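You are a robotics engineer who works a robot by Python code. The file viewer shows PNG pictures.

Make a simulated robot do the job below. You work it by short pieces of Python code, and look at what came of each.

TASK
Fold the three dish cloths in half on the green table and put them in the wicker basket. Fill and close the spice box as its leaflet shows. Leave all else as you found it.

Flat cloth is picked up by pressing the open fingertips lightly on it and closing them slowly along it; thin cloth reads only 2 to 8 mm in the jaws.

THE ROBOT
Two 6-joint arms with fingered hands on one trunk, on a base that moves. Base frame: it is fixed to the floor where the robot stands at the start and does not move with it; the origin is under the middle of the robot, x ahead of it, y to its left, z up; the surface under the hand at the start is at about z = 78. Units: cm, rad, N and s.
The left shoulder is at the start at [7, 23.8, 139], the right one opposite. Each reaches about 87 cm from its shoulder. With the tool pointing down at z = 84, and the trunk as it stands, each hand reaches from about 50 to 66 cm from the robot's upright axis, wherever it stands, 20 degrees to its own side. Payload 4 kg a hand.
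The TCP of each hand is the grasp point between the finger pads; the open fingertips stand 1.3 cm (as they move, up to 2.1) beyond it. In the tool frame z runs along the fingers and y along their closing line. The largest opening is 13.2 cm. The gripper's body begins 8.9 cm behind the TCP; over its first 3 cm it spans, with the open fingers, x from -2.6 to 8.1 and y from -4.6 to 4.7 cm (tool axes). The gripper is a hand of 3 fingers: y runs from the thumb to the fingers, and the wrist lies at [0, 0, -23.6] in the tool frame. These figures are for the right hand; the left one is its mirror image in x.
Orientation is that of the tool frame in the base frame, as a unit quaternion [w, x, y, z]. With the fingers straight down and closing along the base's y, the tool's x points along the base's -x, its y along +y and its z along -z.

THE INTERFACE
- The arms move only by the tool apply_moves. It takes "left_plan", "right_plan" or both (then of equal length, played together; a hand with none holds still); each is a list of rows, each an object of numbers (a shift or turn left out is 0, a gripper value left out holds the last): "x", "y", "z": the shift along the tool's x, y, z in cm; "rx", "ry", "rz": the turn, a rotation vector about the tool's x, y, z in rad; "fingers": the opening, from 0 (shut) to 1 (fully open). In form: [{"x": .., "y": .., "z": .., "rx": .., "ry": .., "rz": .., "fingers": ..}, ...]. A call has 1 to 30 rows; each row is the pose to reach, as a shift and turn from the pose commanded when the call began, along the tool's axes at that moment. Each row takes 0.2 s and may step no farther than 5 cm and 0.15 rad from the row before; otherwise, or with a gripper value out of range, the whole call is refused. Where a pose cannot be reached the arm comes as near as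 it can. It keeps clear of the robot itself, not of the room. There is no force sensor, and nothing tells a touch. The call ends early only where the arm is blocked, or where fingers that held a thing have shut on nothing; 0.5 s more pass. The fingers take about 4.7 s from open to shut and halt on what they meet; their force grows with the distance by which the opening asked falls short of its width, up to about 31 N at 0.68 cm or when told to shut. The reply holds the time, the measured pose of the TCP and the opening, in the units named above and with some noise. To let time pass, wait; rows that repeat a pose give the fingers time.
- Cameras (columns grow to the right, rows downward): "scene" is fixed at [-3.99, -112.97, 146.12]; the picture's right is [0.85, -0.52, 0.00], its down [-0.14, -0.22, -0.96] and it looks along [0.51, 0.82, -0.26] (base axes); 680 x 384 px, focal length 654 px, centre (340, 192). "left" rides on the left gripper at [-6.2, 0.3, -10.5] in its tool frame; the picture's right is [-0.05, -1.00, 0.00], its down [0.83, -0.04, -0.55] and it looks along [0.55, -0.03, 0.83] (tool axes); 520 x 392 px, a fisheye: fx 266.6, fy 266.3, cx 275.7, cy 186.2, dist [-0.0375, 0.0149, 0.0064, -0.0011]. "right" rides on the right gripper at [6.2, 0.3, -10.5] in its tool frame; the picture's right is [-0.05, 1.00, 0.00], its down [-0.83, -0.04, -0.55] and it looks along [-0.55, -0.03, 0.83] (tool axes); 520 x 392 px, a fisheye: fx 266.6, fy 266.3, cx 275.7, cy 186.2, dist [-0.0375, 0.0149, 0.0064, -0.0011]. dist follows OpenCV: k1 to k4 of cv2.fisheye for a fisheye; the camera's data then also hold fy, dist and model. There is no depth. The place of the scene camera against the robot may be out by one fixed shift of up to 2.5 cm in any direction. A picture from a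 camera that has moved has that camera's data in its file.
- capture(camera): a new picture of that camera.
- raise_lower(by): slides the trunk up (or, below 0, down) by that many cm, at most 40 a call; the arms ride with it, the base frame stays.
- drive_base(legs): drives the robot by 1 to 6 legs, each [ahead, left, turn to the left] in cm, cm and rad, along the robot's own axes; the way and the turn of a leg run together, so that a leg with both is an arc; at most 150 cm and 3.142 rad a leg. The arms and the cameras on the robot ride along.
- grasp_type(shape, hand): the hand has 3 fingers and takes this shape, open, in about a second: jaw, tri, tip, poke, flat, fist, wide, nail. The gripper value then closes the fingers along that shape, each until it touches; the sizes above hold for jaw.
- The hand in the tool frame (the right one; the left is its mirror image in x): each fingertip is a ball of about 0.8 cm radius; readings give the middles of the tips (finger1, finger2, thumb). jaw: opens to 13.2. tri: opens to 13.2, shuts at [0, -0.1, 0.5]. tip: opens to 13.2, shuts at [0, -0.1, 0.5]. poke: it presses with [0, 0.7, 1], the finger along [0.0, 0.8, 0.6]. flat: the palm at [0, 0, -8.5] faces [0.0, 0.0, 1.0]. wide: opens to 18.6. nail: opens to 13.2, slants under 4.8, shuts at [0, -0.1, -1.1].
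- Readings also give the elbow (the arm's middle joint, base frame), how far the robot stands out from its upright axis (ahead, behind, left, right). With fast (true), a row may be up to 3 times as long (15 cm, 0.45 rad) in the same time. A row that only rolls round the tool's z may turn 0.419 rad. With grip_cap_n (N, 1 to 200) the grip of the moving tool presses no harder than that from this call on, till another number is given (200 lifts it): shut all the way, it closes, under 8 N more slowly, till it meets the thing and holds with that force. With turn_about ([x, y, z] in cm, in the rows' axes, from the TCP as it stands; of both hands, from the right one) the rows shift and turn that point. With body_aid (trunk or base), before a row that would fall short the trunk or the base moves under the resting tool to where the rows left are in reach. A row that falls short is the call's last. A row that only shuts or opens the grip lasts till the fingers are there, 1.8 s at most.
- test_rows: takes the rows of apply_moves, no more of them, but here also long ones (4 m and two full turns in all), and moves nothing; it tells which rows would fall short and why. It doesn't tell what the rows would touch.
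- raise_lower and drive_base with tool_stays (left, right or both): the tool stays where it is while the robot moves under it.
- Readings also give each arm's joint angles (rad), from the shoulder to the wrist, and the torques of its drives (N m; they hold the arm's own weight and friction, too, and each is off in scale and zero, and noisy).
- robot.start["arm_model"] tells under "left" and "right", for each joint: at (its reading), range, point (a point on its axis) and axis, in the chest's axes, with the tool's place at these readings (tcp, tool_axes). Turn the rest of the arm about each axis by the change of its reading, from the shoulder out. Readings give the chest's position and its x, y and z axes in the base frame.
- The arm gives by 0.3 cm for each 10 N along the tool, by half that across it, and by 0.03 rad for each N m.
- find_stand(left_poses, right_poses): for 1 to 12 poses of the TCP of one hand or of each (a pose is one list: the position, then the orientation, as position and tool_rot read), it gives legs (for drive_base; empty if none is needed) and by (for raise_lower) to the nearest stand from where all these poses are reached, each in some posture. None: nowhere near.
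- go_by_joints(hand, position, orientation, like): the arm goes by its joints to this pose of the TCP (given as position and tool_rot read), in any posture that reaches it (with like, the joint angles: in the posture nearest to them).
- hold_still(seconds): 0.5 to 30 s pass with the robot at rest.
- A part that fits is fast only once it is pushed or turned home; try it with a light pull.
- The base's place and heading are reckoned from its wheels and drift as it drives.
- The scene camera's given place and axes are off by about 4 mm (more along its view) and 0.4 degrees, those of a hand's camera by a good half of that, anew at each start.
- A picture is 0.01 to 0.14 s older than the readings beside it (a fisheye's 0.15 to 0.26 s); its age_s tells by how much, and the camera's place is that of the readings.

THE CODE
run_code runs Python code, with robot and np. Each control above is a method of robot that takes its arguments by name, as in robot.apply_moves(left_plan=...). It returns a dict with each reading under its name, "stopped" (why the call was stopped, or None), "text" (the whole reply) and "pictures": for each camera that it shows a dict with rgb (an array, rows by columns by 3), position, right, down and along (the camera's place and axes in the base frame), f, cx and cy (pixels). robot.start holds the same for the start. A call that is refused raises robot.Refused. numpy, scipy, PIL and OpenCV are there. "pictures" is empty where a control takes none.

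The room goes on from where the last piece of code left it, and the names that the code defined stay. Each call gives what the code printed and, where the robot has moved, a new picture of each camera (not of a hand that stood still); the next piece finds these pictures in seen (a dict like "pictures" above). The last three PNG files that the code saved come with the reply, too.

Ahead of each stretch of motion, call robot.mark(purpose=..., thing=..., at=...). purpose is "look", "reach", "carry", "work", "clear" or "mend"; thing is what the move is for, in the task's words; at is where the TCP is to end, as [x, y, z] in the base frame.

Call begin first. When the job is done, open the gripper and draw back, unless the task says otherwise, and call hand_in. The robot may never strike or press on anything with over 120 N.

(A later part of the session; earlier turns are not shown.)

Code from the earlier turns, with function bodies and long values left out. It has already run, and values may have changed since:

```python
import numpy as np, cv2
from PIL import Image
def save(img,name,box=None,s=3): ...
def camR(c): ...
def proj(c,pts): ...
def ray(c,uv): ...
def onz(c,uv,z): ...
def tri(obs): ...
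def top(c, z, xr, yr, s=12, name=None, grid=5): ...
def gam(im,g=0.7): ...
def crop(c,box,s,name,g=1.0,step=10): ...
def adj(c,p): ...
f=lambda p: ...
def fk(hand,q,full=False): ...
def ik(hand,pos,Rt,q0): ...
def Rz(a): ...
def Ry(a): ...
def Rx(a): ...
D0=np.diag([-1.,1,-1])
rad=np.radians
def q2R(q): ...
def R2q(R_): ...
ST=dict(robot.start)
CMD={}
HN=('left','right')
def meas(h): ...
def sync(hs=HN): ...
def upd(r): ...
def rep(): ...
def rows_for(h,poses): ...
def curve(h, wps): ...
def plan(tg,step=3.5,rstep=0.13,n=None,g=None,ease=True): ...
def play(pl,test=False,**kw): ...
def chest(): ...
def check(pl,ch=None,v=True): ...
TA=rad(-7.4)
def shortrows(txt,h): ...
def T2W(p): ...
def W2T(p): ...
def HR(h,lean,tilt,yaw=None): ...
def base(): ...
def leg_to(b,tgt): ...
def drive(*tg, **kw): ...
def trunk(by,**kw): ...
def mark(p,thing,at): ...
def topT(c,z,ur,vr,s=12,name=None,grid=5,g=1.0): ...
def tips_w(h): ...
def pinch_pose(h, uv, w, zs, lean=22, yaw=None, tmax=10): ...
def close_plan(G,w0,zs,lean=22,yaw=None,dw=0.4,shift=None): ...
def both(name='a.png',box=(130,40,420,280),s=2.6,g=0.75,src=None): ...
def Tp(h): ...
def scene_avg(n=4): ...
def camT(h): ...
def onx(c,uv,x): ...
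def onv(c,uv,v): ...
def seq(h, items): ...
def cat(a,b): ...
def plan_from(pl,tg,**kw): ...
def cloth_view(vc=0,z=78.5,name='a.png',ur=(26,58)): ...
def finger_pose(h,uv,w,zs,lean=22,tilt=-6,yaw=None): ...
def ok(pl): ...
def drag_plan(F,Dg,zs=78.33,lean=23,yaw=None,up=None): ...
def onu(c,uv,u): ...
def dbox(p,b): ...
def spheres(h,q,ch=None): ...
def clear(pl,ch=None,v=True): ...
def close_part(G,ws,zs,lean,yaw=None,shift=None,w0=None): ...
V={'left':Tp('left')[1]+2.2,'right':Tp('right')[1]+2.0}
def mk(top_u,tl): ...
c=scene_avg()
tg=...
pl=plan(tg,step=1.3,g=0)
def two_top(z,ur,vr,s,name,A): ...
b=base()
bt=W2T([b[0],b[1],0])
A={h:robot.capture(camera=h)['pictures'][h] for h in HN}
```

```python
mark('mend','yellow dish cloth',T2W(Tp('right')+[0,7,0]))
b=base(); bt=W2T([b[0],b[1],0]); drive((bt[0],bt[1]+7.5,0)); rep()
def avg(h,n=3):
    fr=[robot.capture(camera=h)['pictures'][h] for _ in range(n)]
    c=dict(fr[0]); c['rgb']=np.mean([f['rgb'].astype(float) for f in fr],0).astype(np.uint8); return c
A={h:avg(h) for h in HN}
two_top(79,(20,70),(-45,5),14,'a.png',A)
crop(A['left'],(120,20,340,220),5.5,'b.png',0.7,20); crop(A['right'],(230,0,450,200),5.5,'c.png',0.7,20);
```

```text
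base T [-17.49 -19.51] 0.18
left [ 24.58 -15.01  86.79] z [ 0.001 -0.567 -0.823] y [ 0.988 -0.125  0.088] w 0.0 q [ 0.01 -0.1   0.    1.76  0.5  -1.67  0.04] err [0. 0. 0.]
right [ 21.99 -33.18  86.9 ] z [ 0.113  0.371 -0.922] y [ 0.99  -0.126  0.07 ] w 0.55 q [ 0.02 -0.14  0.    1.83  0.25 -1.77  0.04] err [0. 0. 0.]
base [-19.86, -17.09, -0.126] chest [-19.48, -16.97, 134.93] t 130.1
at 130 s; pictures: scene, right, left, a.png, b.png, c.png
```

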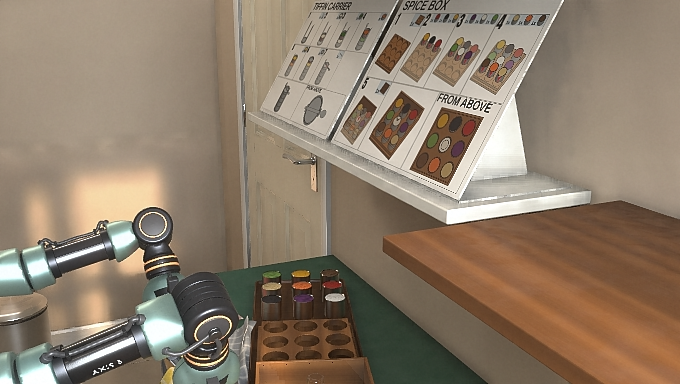

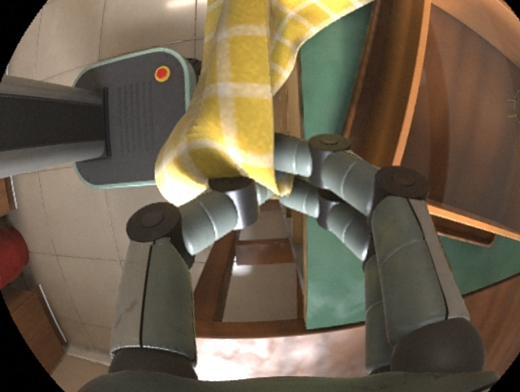

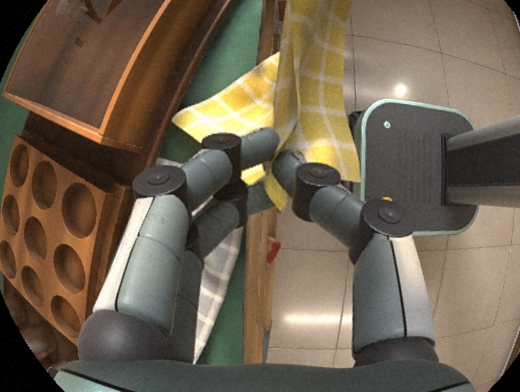

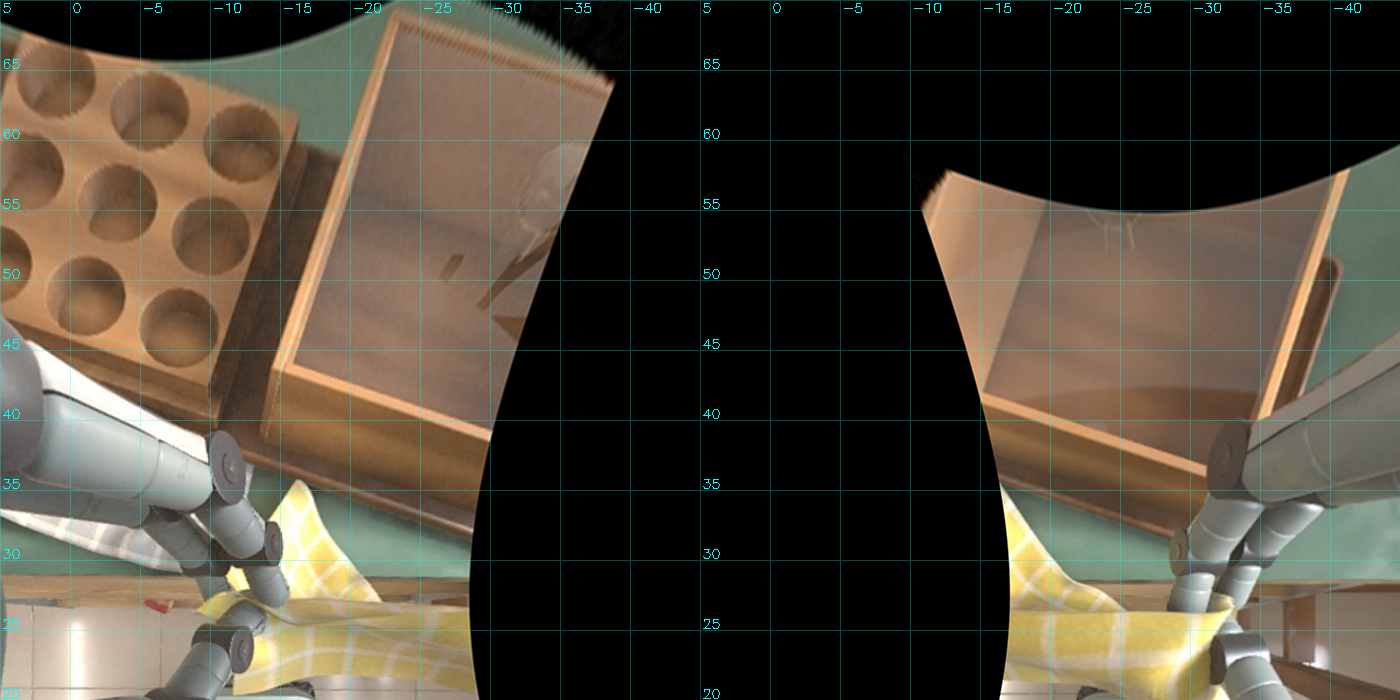

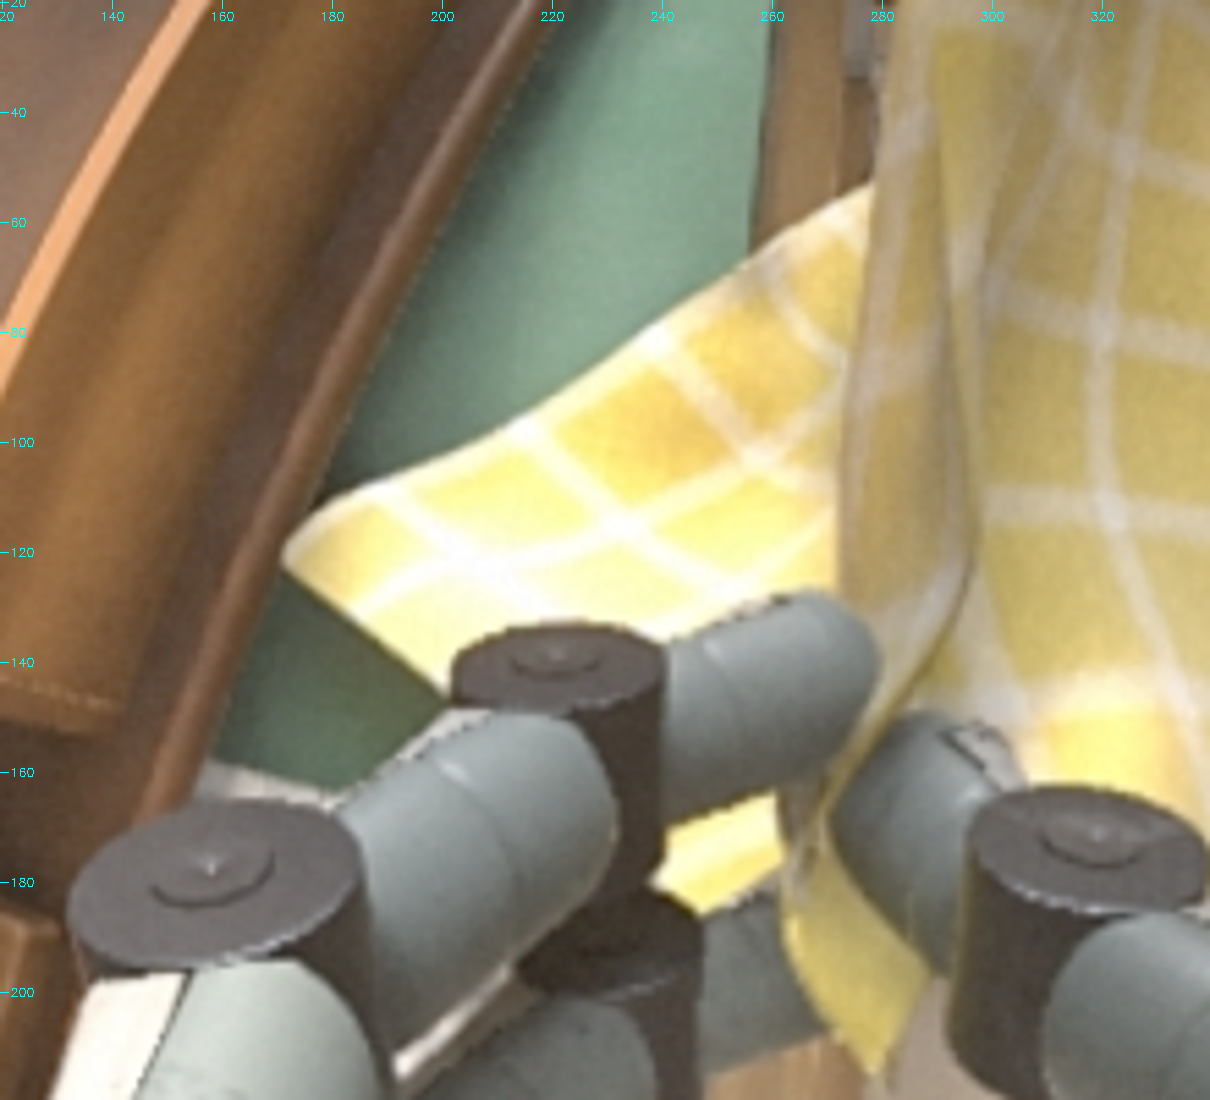

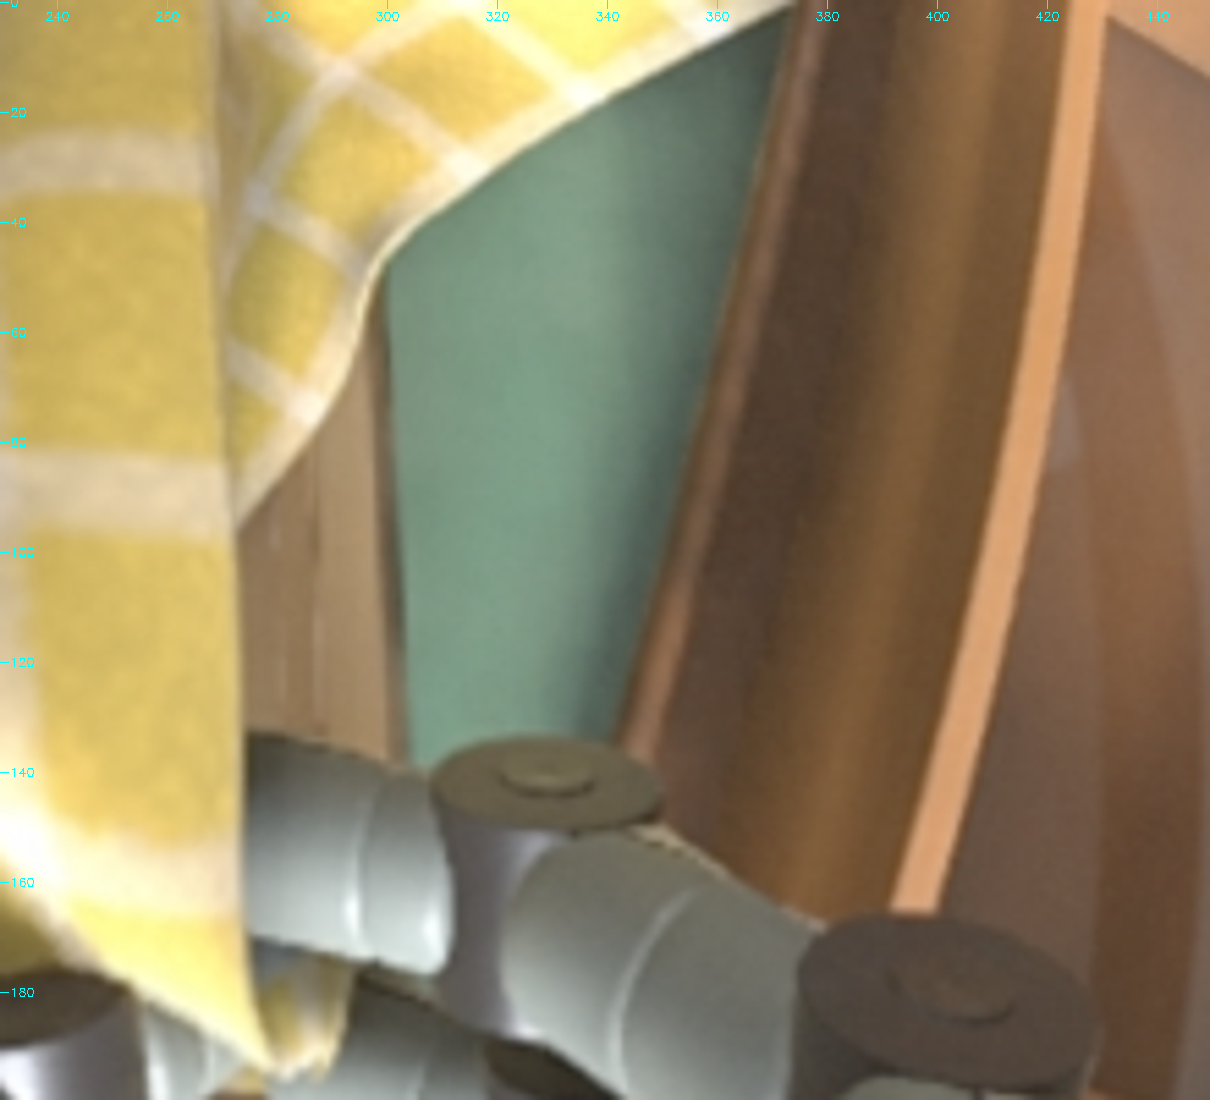

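```python
def HL(h,lean,tilt,yaw):
    s=1 if h=='right' else -1
    return Rz(TA+rad(yaw))@Ry(-rad(tilt))@Rx(s*rad(lean))@D0
h='right'; sync()
pl={h:seq(h,[((0,0,0),None,4),((0,-1,0.5),None,4)])}
pl=plan_from(pl,{h:[(T2W([26,-35,89]),HR(h,18,4)),(T2W([27,-33,89]),Rz(TA+rad(-50))@Rz(0)@Rx(0)@HL(h,0,0,0)@np.eye(3)if False else Rz(TA)@Rx(rad(22))@Rz(rad(-55))@D0),(T2W([28.5,-26,85]),HL(h,37,6,-18))]},step=2.5,rstep=0.14)
n=len(pl[h]); pl[h]=[(p,R_,(4 if i<6 else 0)/13.2) for i,(p,R_,_) in enumerate(pl[h])]
l=plan({'left':[(T2W([23.8,-12,82]),HR('left',33,4))]},n=n-8,g=0)['left']
pl['left']=[(*CMD['left'],0)]*(n-len(l))+l
clear(pl)
if ok(pl):
    mark('mend','tray of the spice box',pl['right'][-1][0]); play(pl); rep()
    A={h:avg(h,2) for h in HN}; two_top(78.6,(20,70),(-45,5),14,'a.png',A)
```

```text
right 16 worst [0.001 0.   ] min [-0.07 -0.14  0.    1.75  0.25 -1.87 -1.33] max [ 0.11 -0.02  0.    1.89  0.45 -1.41  0.09]
left 16 worst [0.005 0.   ] min [-0.06 -0.12  0.    1.68  0.46 -1.67 -0.02] max [ 0.02 -0.1   0.    1.75  0.5  -1.57  0.05]
{}
left [ 22.19 -15.05  82.29] z [-0.007 -0.549 -0.836] y [ 0.988 -0.131  0.078] w 0.0 q [-0.06 -0.12  0.    1.7   0.46 -1.57 -0.02] err [ 0.13 -0.08  0.29]
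right [ 24.84 -29.52  85.01] z [ 0.333  0.508 -0.795] y [0.284 0.75  0.598] w 0.0 q [-0.07 -0.14  0.    1.77  0.45 -1.41 -1.33] err [-0.07 -0.07  0.01]
base [-19.86, -17.11, -0.128] chest [-19.5, -17.07, 134.93] t 136.0
at 136 s; pictures: scene, right, left, a.png
```

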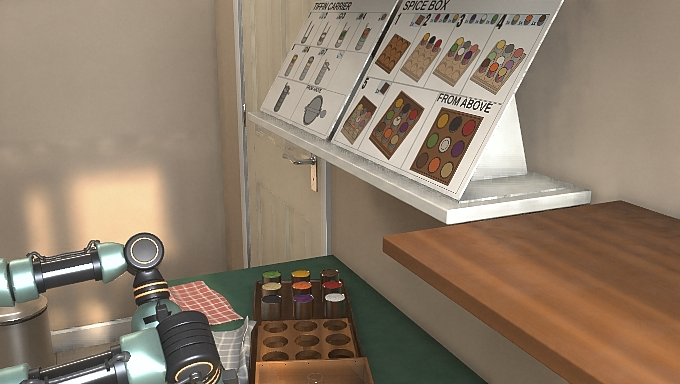

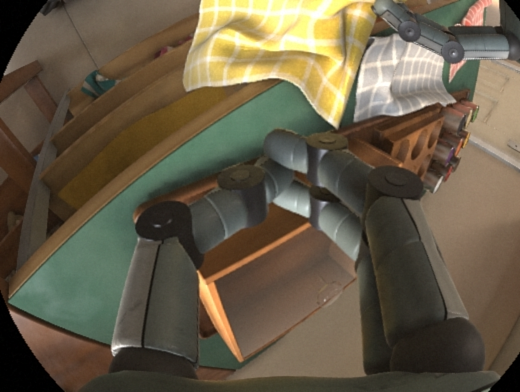

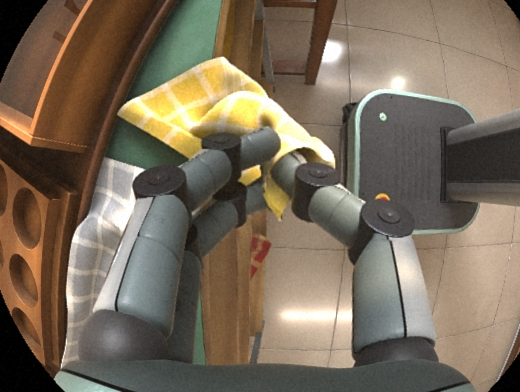

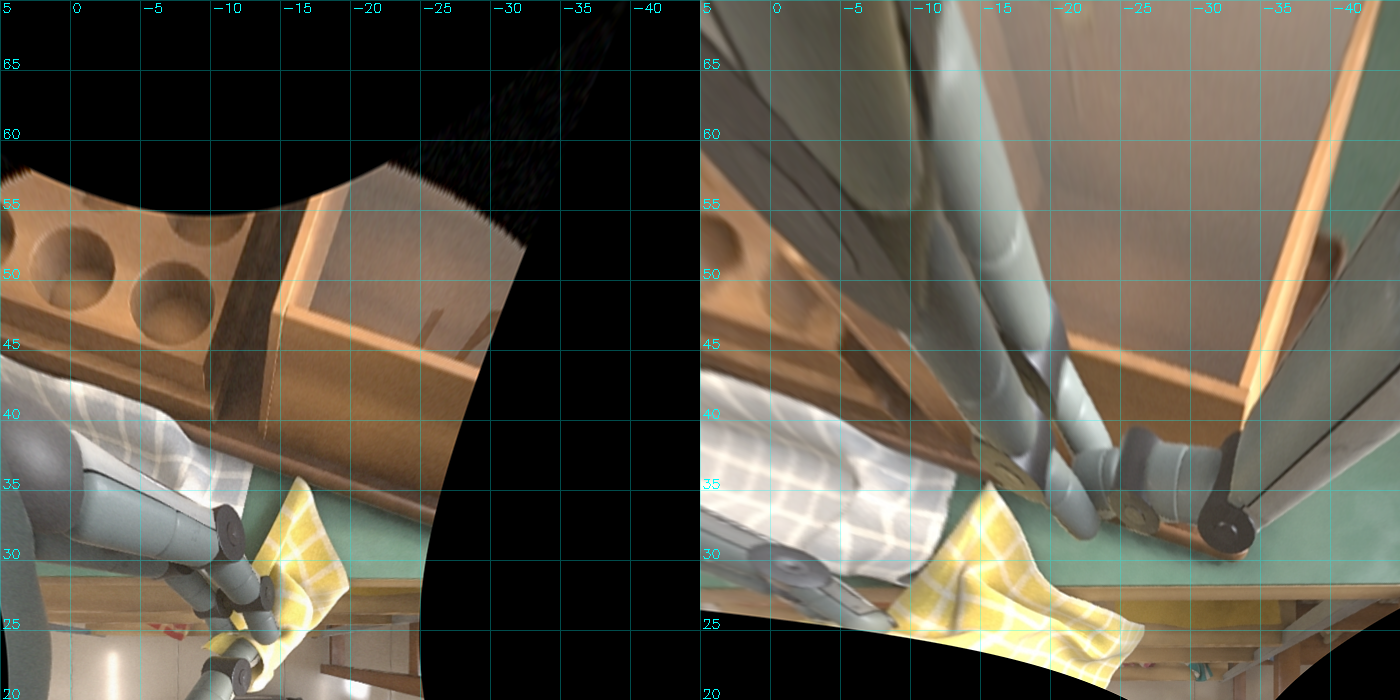

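```python
crop(A['right'],(280,0,500,170),6,'a.png',0.75,20); crop(A['left'],(50,60,230,380),4,'b.png',0.75,20);
print(ST['left_joint torques'],ST['left_fingertips'])
```

```text
[3.0, -1.84, 0.2, 4.78, 0.03, -1.27, 0.07] [[-1.28, 0.49, 0.53], [1.17, 0.15, 0.34], [0.04, -0.71, 0.51]]
at 136 s; pictures: a.png, b.png
```

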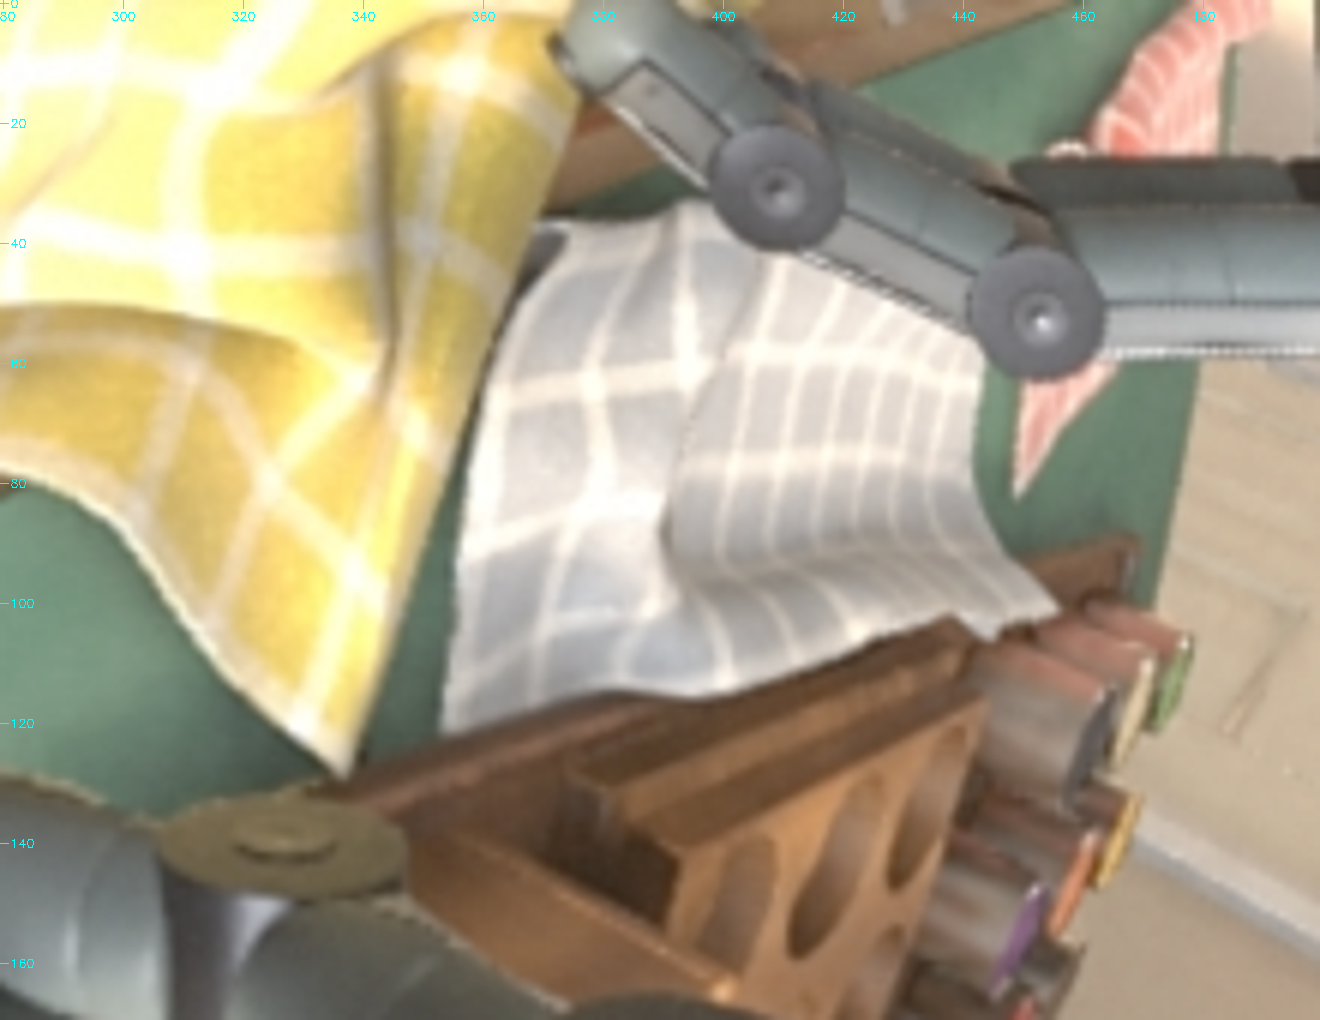

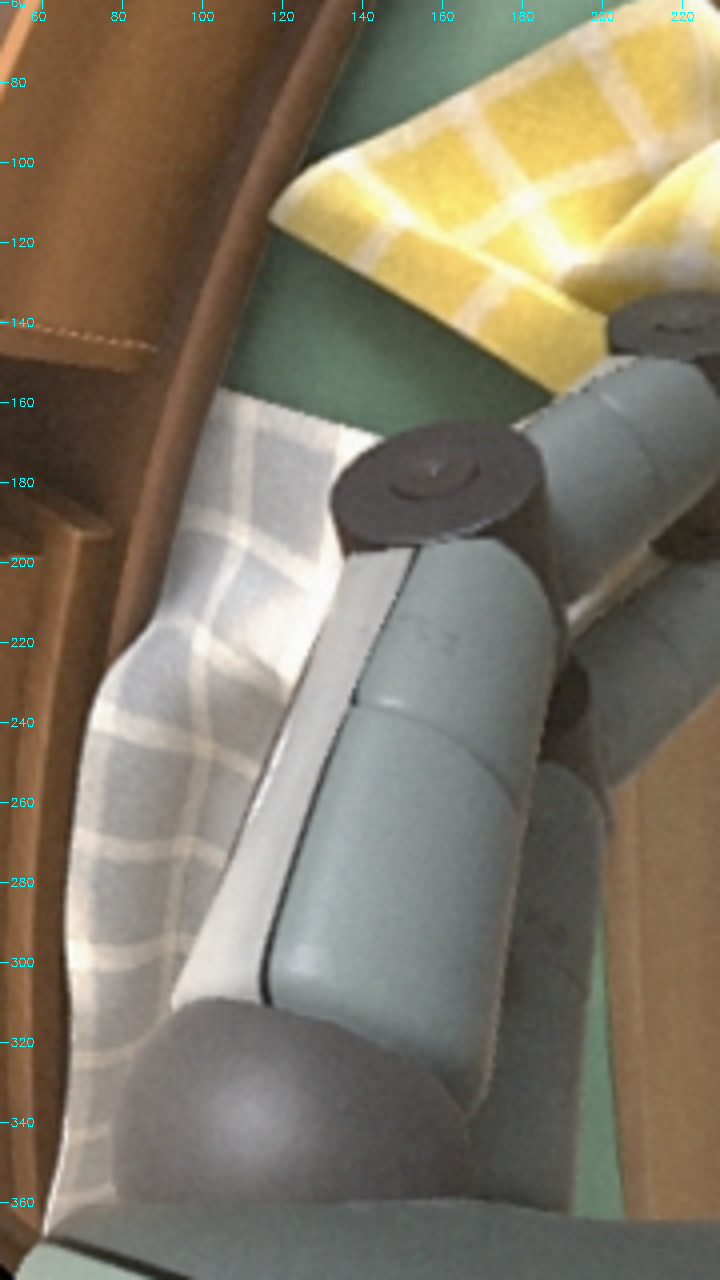

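```python
h='right'; nrm=np.array([np.cos(rad(18)),-np.sin(rad(18)),0]); R_=HL(h,37,6,-18)
p0=np.array([30.2,-23.5,79.7])
pl=plan({h:[(T2W(p0+[-0.5,0,1.8]),R_),(T2W(p0),R_)]},step=1.3,g=0)
pl[h]+=[(T2W(p0+nrm*d),R_,0) for d in np.arange(0.4,3.7,0.4)]
clear(pl)
if ok(pl):
    mark('mend','tray of the spice box',pl[h][-1][0]); play(pl); rep()
    for k in HN: print(ST[k+'_joint torques'],ST[k+'_fingertips'],W2T(tips_w(k)).round(2).tolist())
    A={h:avg(h,2) for h in HN}; two_top(78.6,(20,70),(-45,5),14,'a.png',A)
```

```text
right 15 worst [0.004 0.   ] min [-0.06 -0.2   0.    1.39  0.4  -1.39 -1.4 ] max [ 0.11 -0.14  0.    1.73  0.47 -1.23 -1.34]
{}
1 right hand would fall short: row 3, 4, 5 (row 3: the arm would meet the robot's body; short by 0.9 cm and 0.0 rad; another posture of the arm reaches the last pose; with body_aid the robot looks for a place from which the rows are in reach)
right fingertips at the last pose, as now bent (base frame): [[29.3, -27.8, 79.4], [31.5, -28.8, 79.8], [30.1, -29.0, 79.2]]
at 138 s; pictures: scene
```

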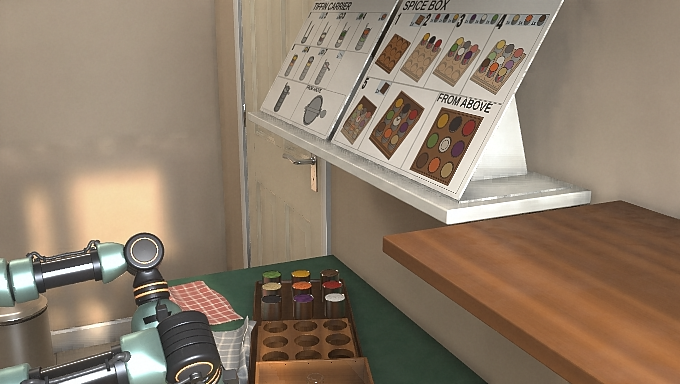

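```python
h='right'; nrm=np.array([np.cos(rad(19)),-np.sin(rad(19)),0]); R_=HL(h,38,4,-19)
p0=np.array([29.6,-25.1,79.6])
pl=plan({h:[(T2W(p0+[-0.5,0,1.8]),R_),(T2W(p0),R_)]},step=1.3,g=0)
pl[h]+=[(T2W(p0+nrm*d),R_,0) for d in np.arange(0.4,3.7,0.4)]
clear(pl)
if ok(pl):
    mark('mend','tray of the spice box',pl[h][-1][0]); play(pl); rep()
    for k in HN: print(ST[k+'_joint torques'],ST[k+'_fingertips'],W2T(tips_w(k)).round(2).tolist())
    A={h:avg(h,2) for h in HN}; two_top(78.6,(20,70),(-45,5),14,'a.png',A)
```

```text
right 15 worst [0.004 0.   ] min [-0.06 -0.15  0.    1.4   0.45 -1.39 -1.38] max [ 0.1  -0.09  0.    1.73  0.55 -1.25 -1.33]
{}
left [ 22.28 -15.16  82.39] z [-0.001 -0.55  -0.835] y [ 0.988 -0.131  0.085] w 0.0 q [-0.06 -0.12  0.    1.7   0.46 -1.57 -0.03] err [ 0.22 -0.19  0.39]
right [ 28.6  -30.25  79.56] z [ 0.313  0.531 -0.787] y [0.316 0.724 0.614] w 0.0 q [ 0.08 -0.09  0.    1.42  0.55 -1.26 -1.37] err [-0.75  0.05 -0.04]
base [-19.87, -17.11, -0.128] chest [-19.73, -17.07, 134.93] t 140.9
[1.44, -0.91, 0.12, 4.47, -0.17, -2.17, 0.11] [[-1.28, 0.49, 0.53], [1.11, 0.53, 0.57], [0.01, -0.62, 0.4]] [[24.51, -13.53, 82.69], [24.67, -11.55, 81.36], [23.46, -12.37, 82.0]]
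[15.36, -0.17, -0.4, 9.16, 0.03, 3.4, -0.03] [[1.2, 0.26, 0.42], [-1.24, 0.27, 0.33], [0.01, -0.49, 0.25]] [[31.28, -25.49, 79.32], [33.57, -26.32, 79.54], [32.2, -26.54, 79.06]]
at 141 s; pictures: scene, right, a.png
```

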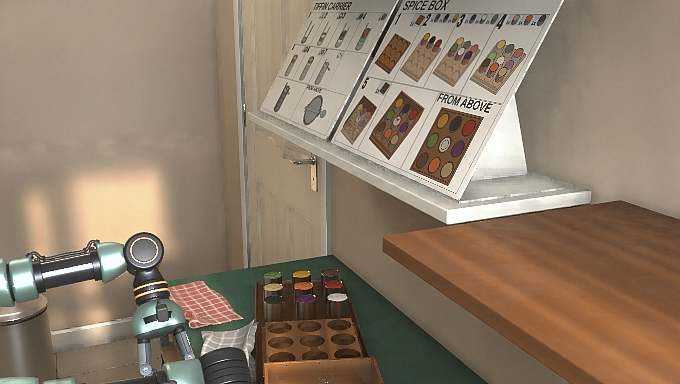

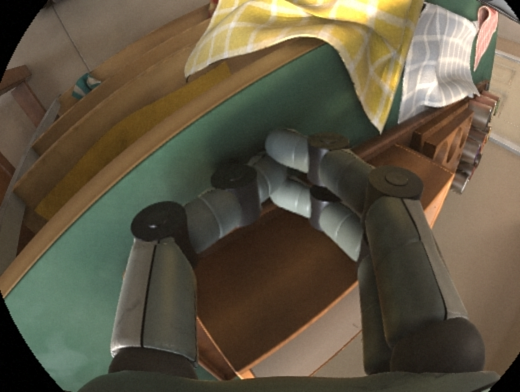

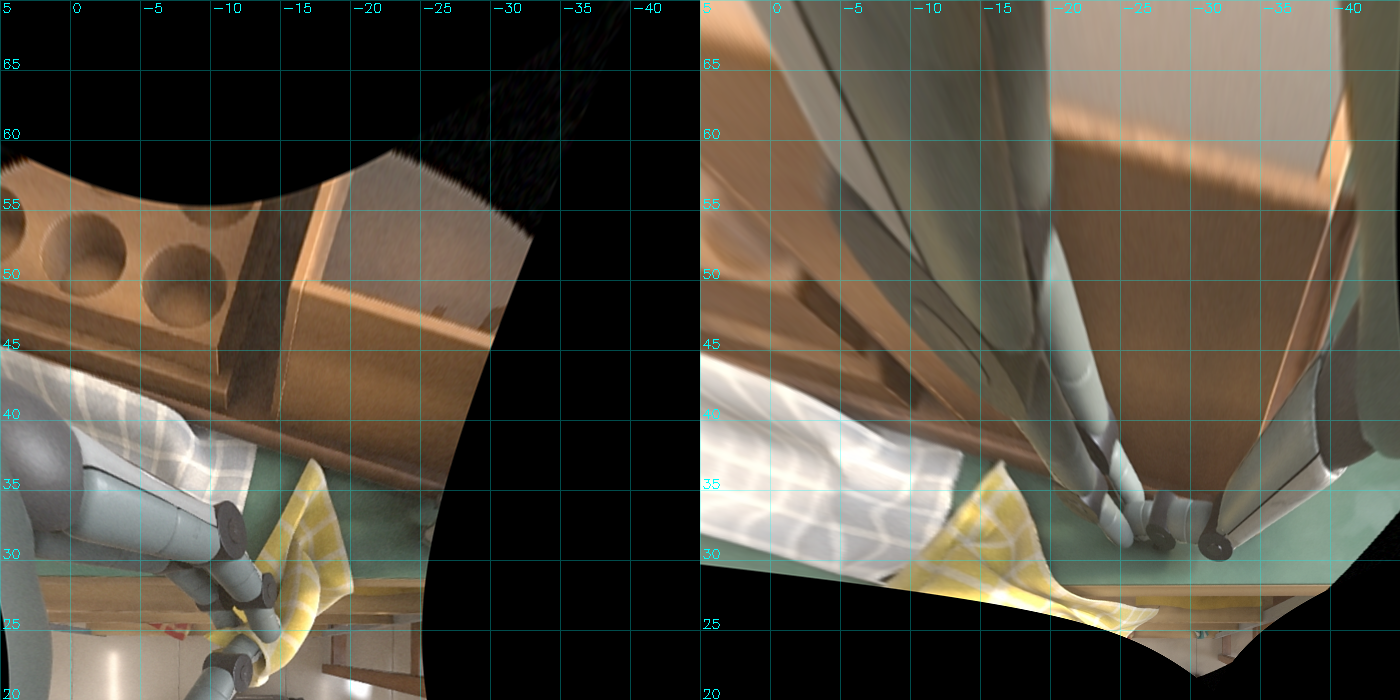

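```python
h='right'
pl={h:[(CMD[h][0]+T2W(nrm*d+[0,0,z]),CMD[h][1],0) for d,z in [(0.1,0.2),(0.2,0.4),(0.3,0.6),(0.4,0.75),(0.5,0.8),(0.5,0.8)]]}
play(pl); rep()
for k in HN: print(ST[k+'_joint torques'],ST[k+'_fingertips'],W2T(tips_w(k)).round(2).tolist())
A={h:avg(h,2) for h in HN}; two_top(78.6,(20,70),(-45,5),14,'a.png',A)
crop(A['right'],(300,0,520,200),5,'b.png',0.75,20); crop(A['left'],(60,40,360,260),4,'c.png',0.75,20);
```

```text
left [ 22.01 -14.93  82.28] z [-0.011 -0.545 -0.839] y [ 0.989 -0.131  0.073] w 0.0 q [-0.06 -0.12  0.    1.7   0.46 -1.58 -0.02] err [-0.05  0.04  0.28]
right [ 29.79 -30.54  80.37] z [ 0.326  0.526 -0.786] y [0.312 0.725 0.615] w 0.0 q [ 0.1  -0.08  0.    1.42  0.55 -1.27 -1.36] err [-0.   -0.01 -0.03]
base [-19.86, -17.1, -0.126] chest [-19.54, -17.04, 134.93] t 143.7
[6.09, -3.35, 0.52, 6.05, 0.42, 0.0, -0.02] [[-1.28, 0.49, 0.53], [1.11, 0.53, 0.57], [0.01, -0.62, 0.4]] [[24.22, -13.34, 82.56], [24.36, -11.35, 81.24], [23.16, -12.18, 81.89]]
[8.67, -1.44, -0.53, 7.01, 0.6, 0.09, -0.06] [[1.2, 0.26, 0.42], [-1.15, 0.36, 0.43], [0.01, -0.49, 0.25]] [[32.51, -25.62, 80.11], [34.75, -26.31, 80.34], [33.42, -26.68, 79.87]]
at 144 s; pictures: scene, right, a.png, b.png, c.png
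```

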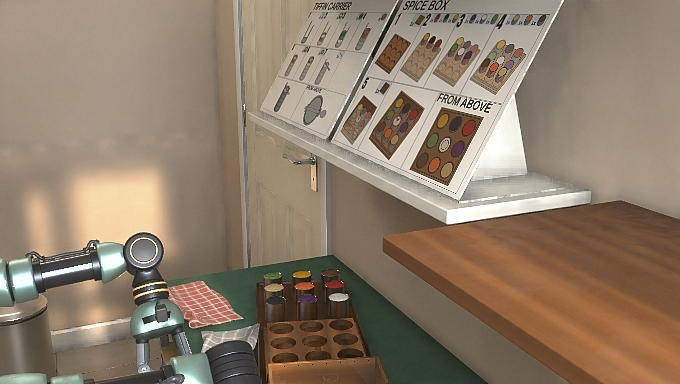

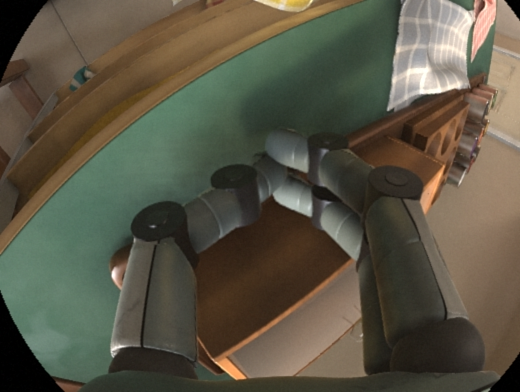

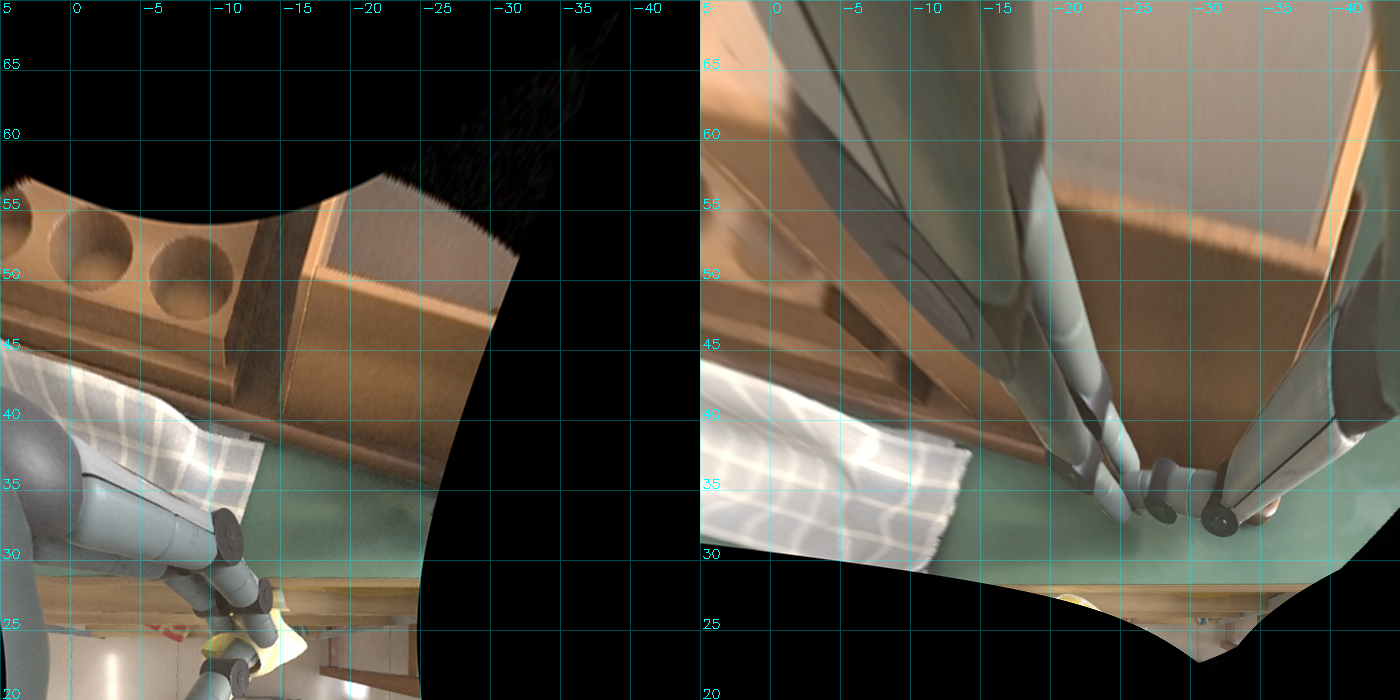

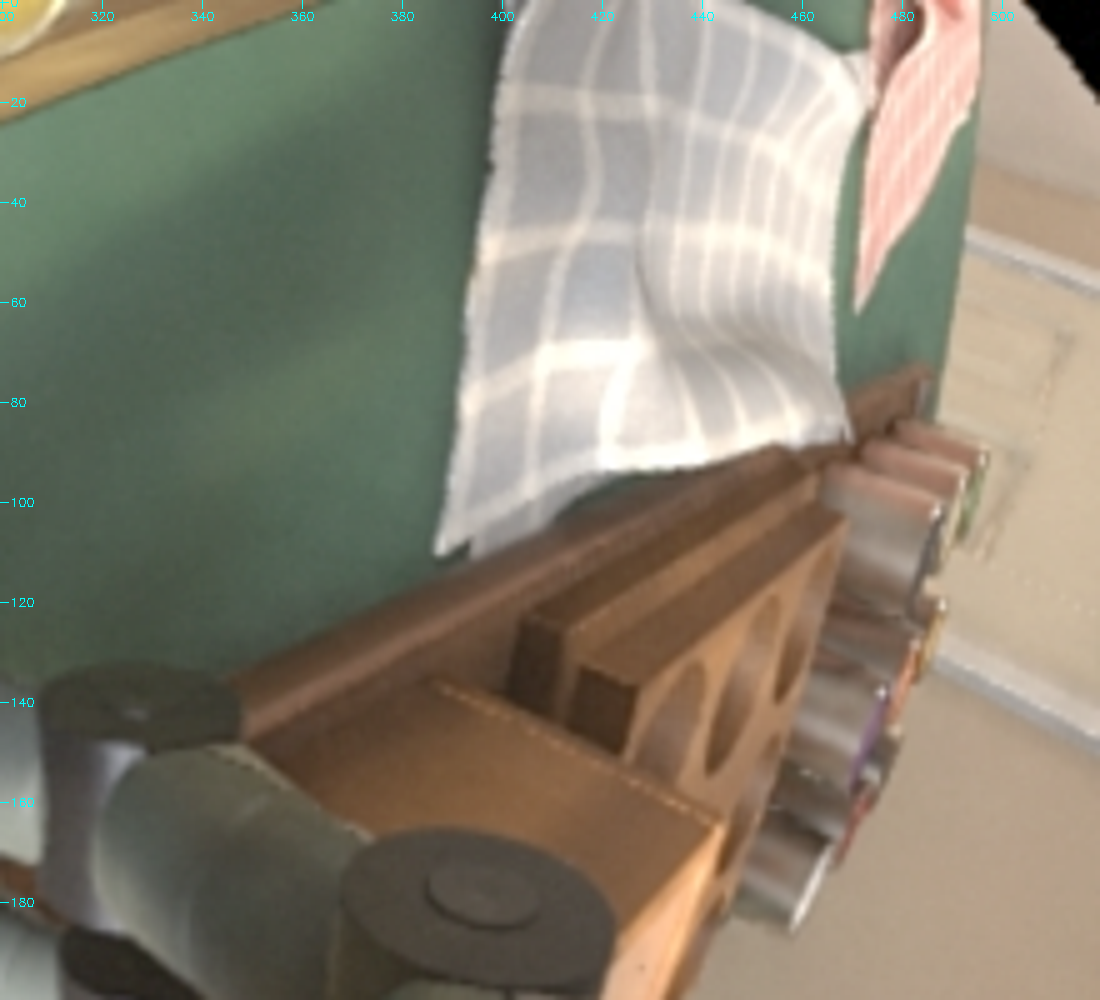

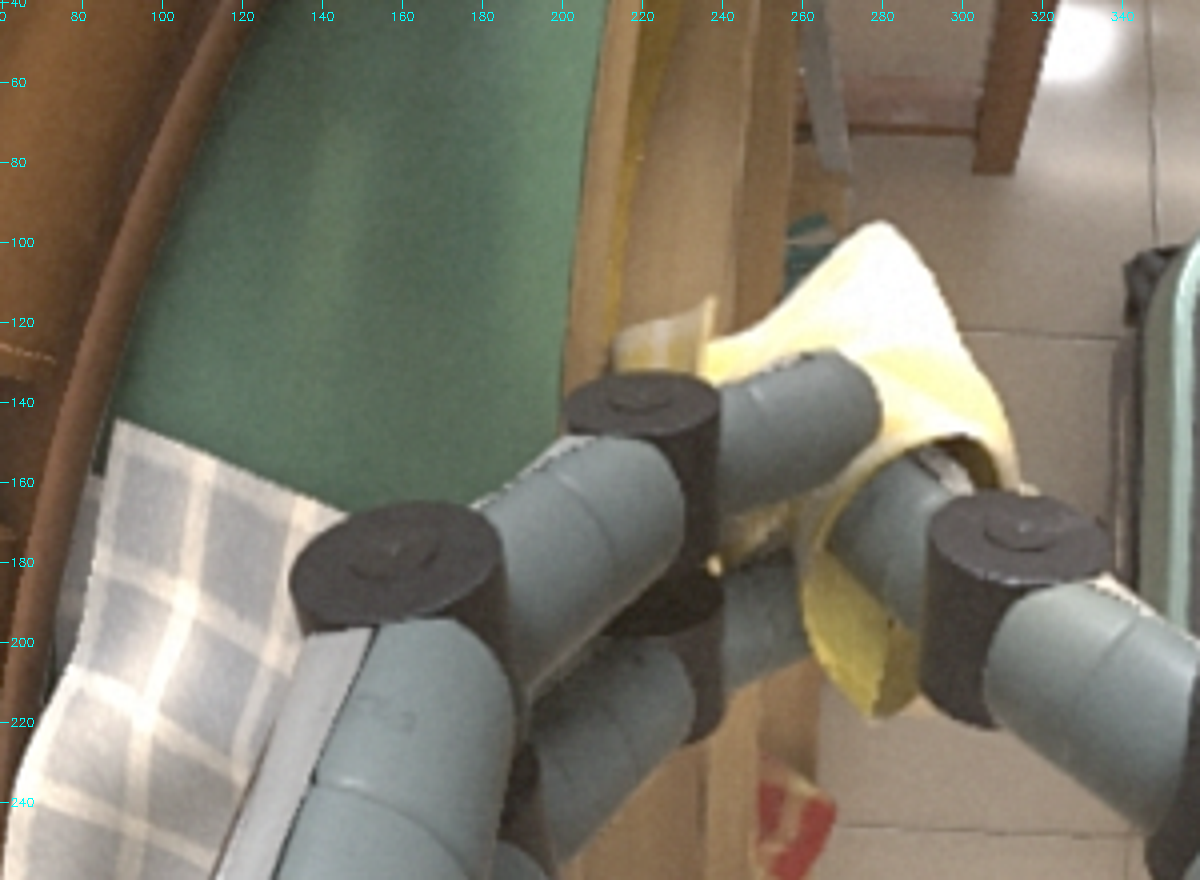

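```python
h='right'; sync(['left']); R_=HL(h,36,4,-17)
p=Tp(h); d=np.array([0.99,-0.13,0]); p0=np.array([p[0]-1.3,p[1]+0.3,79.6])
pl={h:[(T2W([p0[0]+0.3,p0[1],80.4]),CMD[h][1],0),(T2W(p0+[0,0,0.3]),R_,0),(T2W(p0),R_,0)]+[(T2W(p0+d*s),R_,0) for s in np.arange(0.6,5,0.7)]}
if ok(pl):
    mark('mend','tray of the spice box',pl[h][-1][0]); play(pl); rep()
    print(ST[h+'_joint torques'],W2T(tips_w(h)).round(2).tolist())
    A={h:avg(h,2) for h in HN}; two_top(78.6,(20,70),(-45,5),14,'a.png',A)
    crop(scene_avg(),(150,230,480,384),4.5,'b.png',0.75,20)
```

```text
left [ 21.94 -14.96  82.34] z [-0.011 -0.545 -0.839] y [ 0.989 -0.131  0.073] w 0.0 q [-0.06 -0.12  0.    1.7   0.46 -1.58 -0.02] err [-0.07 -0.03  0.06]
right [ 32.66 -31.3   79.63] z [ 0.289  0.513 -0.808] y [0.298 0.754 0.586] w 0.0 q [ 0.24 -0.07  0.    1.24  0.53 -1.26 -1.4 ] err [-0.51 -0.01  0.03]
base [-19.88, -17.1, -0.128] chest [-19.79, -17.04, 134.93] t 148.0
[14.41, -1.33, -0.39, 8.42, 0.43, 2.27, -0.03] [[35.36, -26.12, 79.4], [37.67, -26.92, 79.64], [36.31, -27.21, 79.1]]
at 149 s; pictures: scene, right, a.png, b.png
```

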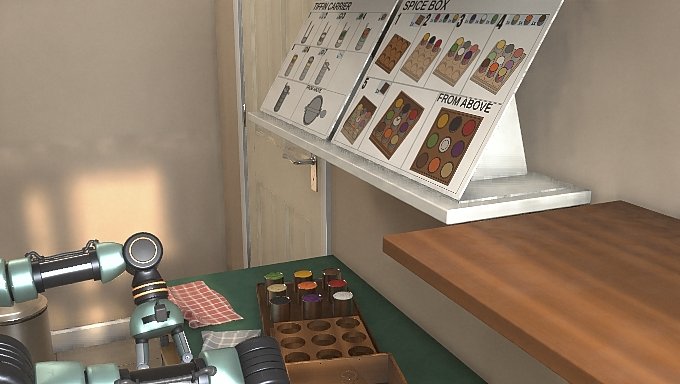

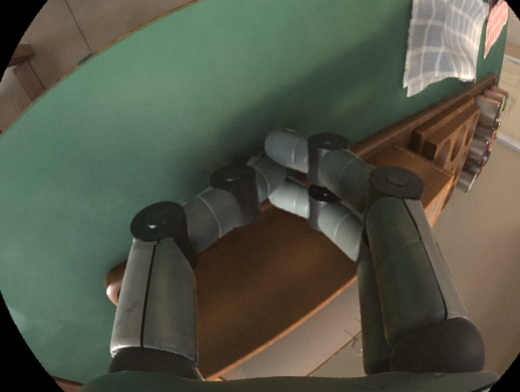

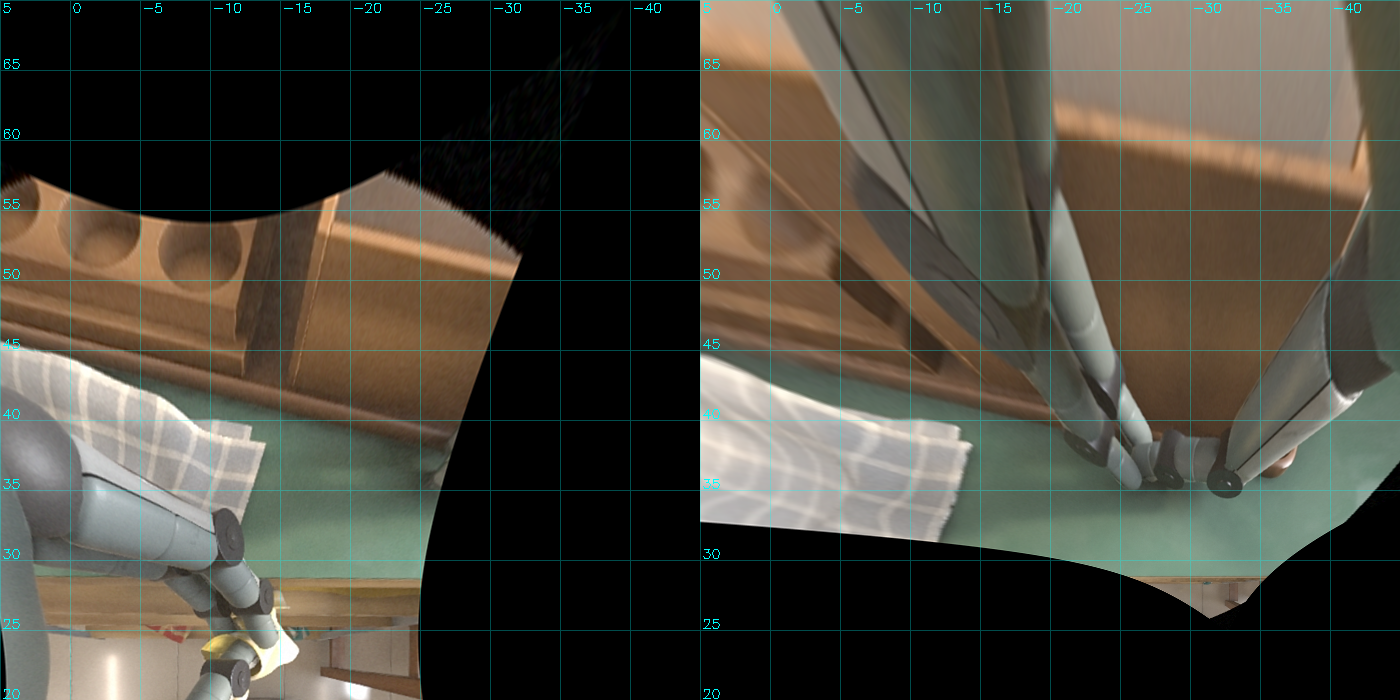

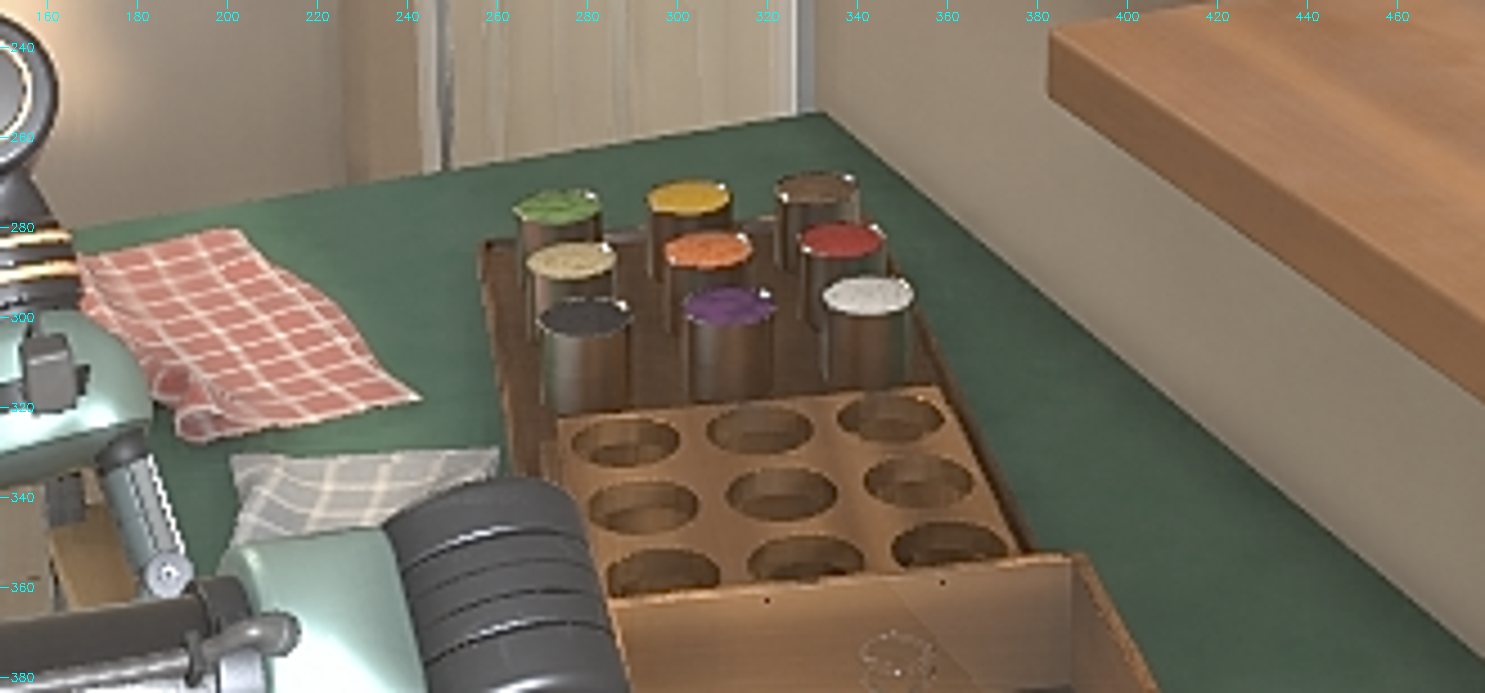

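```python
h='right'; p=Tp(h)
tg={'right':[(T2W([39,p[1]-0.25,79.6]),HL(h,35,4,-13)),(T2W([42,p[1]-0.5,79.6]),HL(h,34,5,-11))],
    'left':[(T2W([24.5,-9,95]),HR('left',27,22)),(T2W([29,-5,107]),HR('left',20,45))]}
pl=plan(tg,step=2.2,g=0); clear(pl)
if ok(pl):
    mark('mend','tray of the spice box',pl[h][-1][0]); play(pl); rep()
    b=base(); bt=W2T([b[0],b[1],0]); keep=CMD['right']
    drive((bt[0]+12.5,bt[1],0),tool_stays='right'); rep(); print(Tp('right'),W2T(keep[0]))
    crop(scene_avg(),(100,150,480,384),3.8,'b.png',0.75,20)
```

```text
right 15 worst [0.006 0.   ] min [ 0.27 -0.07  0.    0.86  0.53 -1.25 -1.54] max [ 0.51 -0.06  0.    1.2   0.55 -1.2  -1.41]
left 15 worst [0. 0.] min [-0.18 -0.18  0.    1.74  0.26 -1.68 -0.11] max [-0.07 -0.12  0.    2.46  0.45 -1.59 -0.02]
{}
1 left hand would fall short: row 8, 9, 10, 11, 12, 13, 14, 15 (row 8: the arm would meet the robot's body; short by 0.8 cm and 0.017 rad; another posture of the arm reaches the last pose; with body_aid the robot looks for a place from which the rows are in reach)
left fingertips at the last pose, as now bent (base frame): [[28.5, -10.1, 106.9], [29.3, -7.9, 106.4], [28.0, -8.8, 106.0]]
at 149 s; pictures: scene
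```

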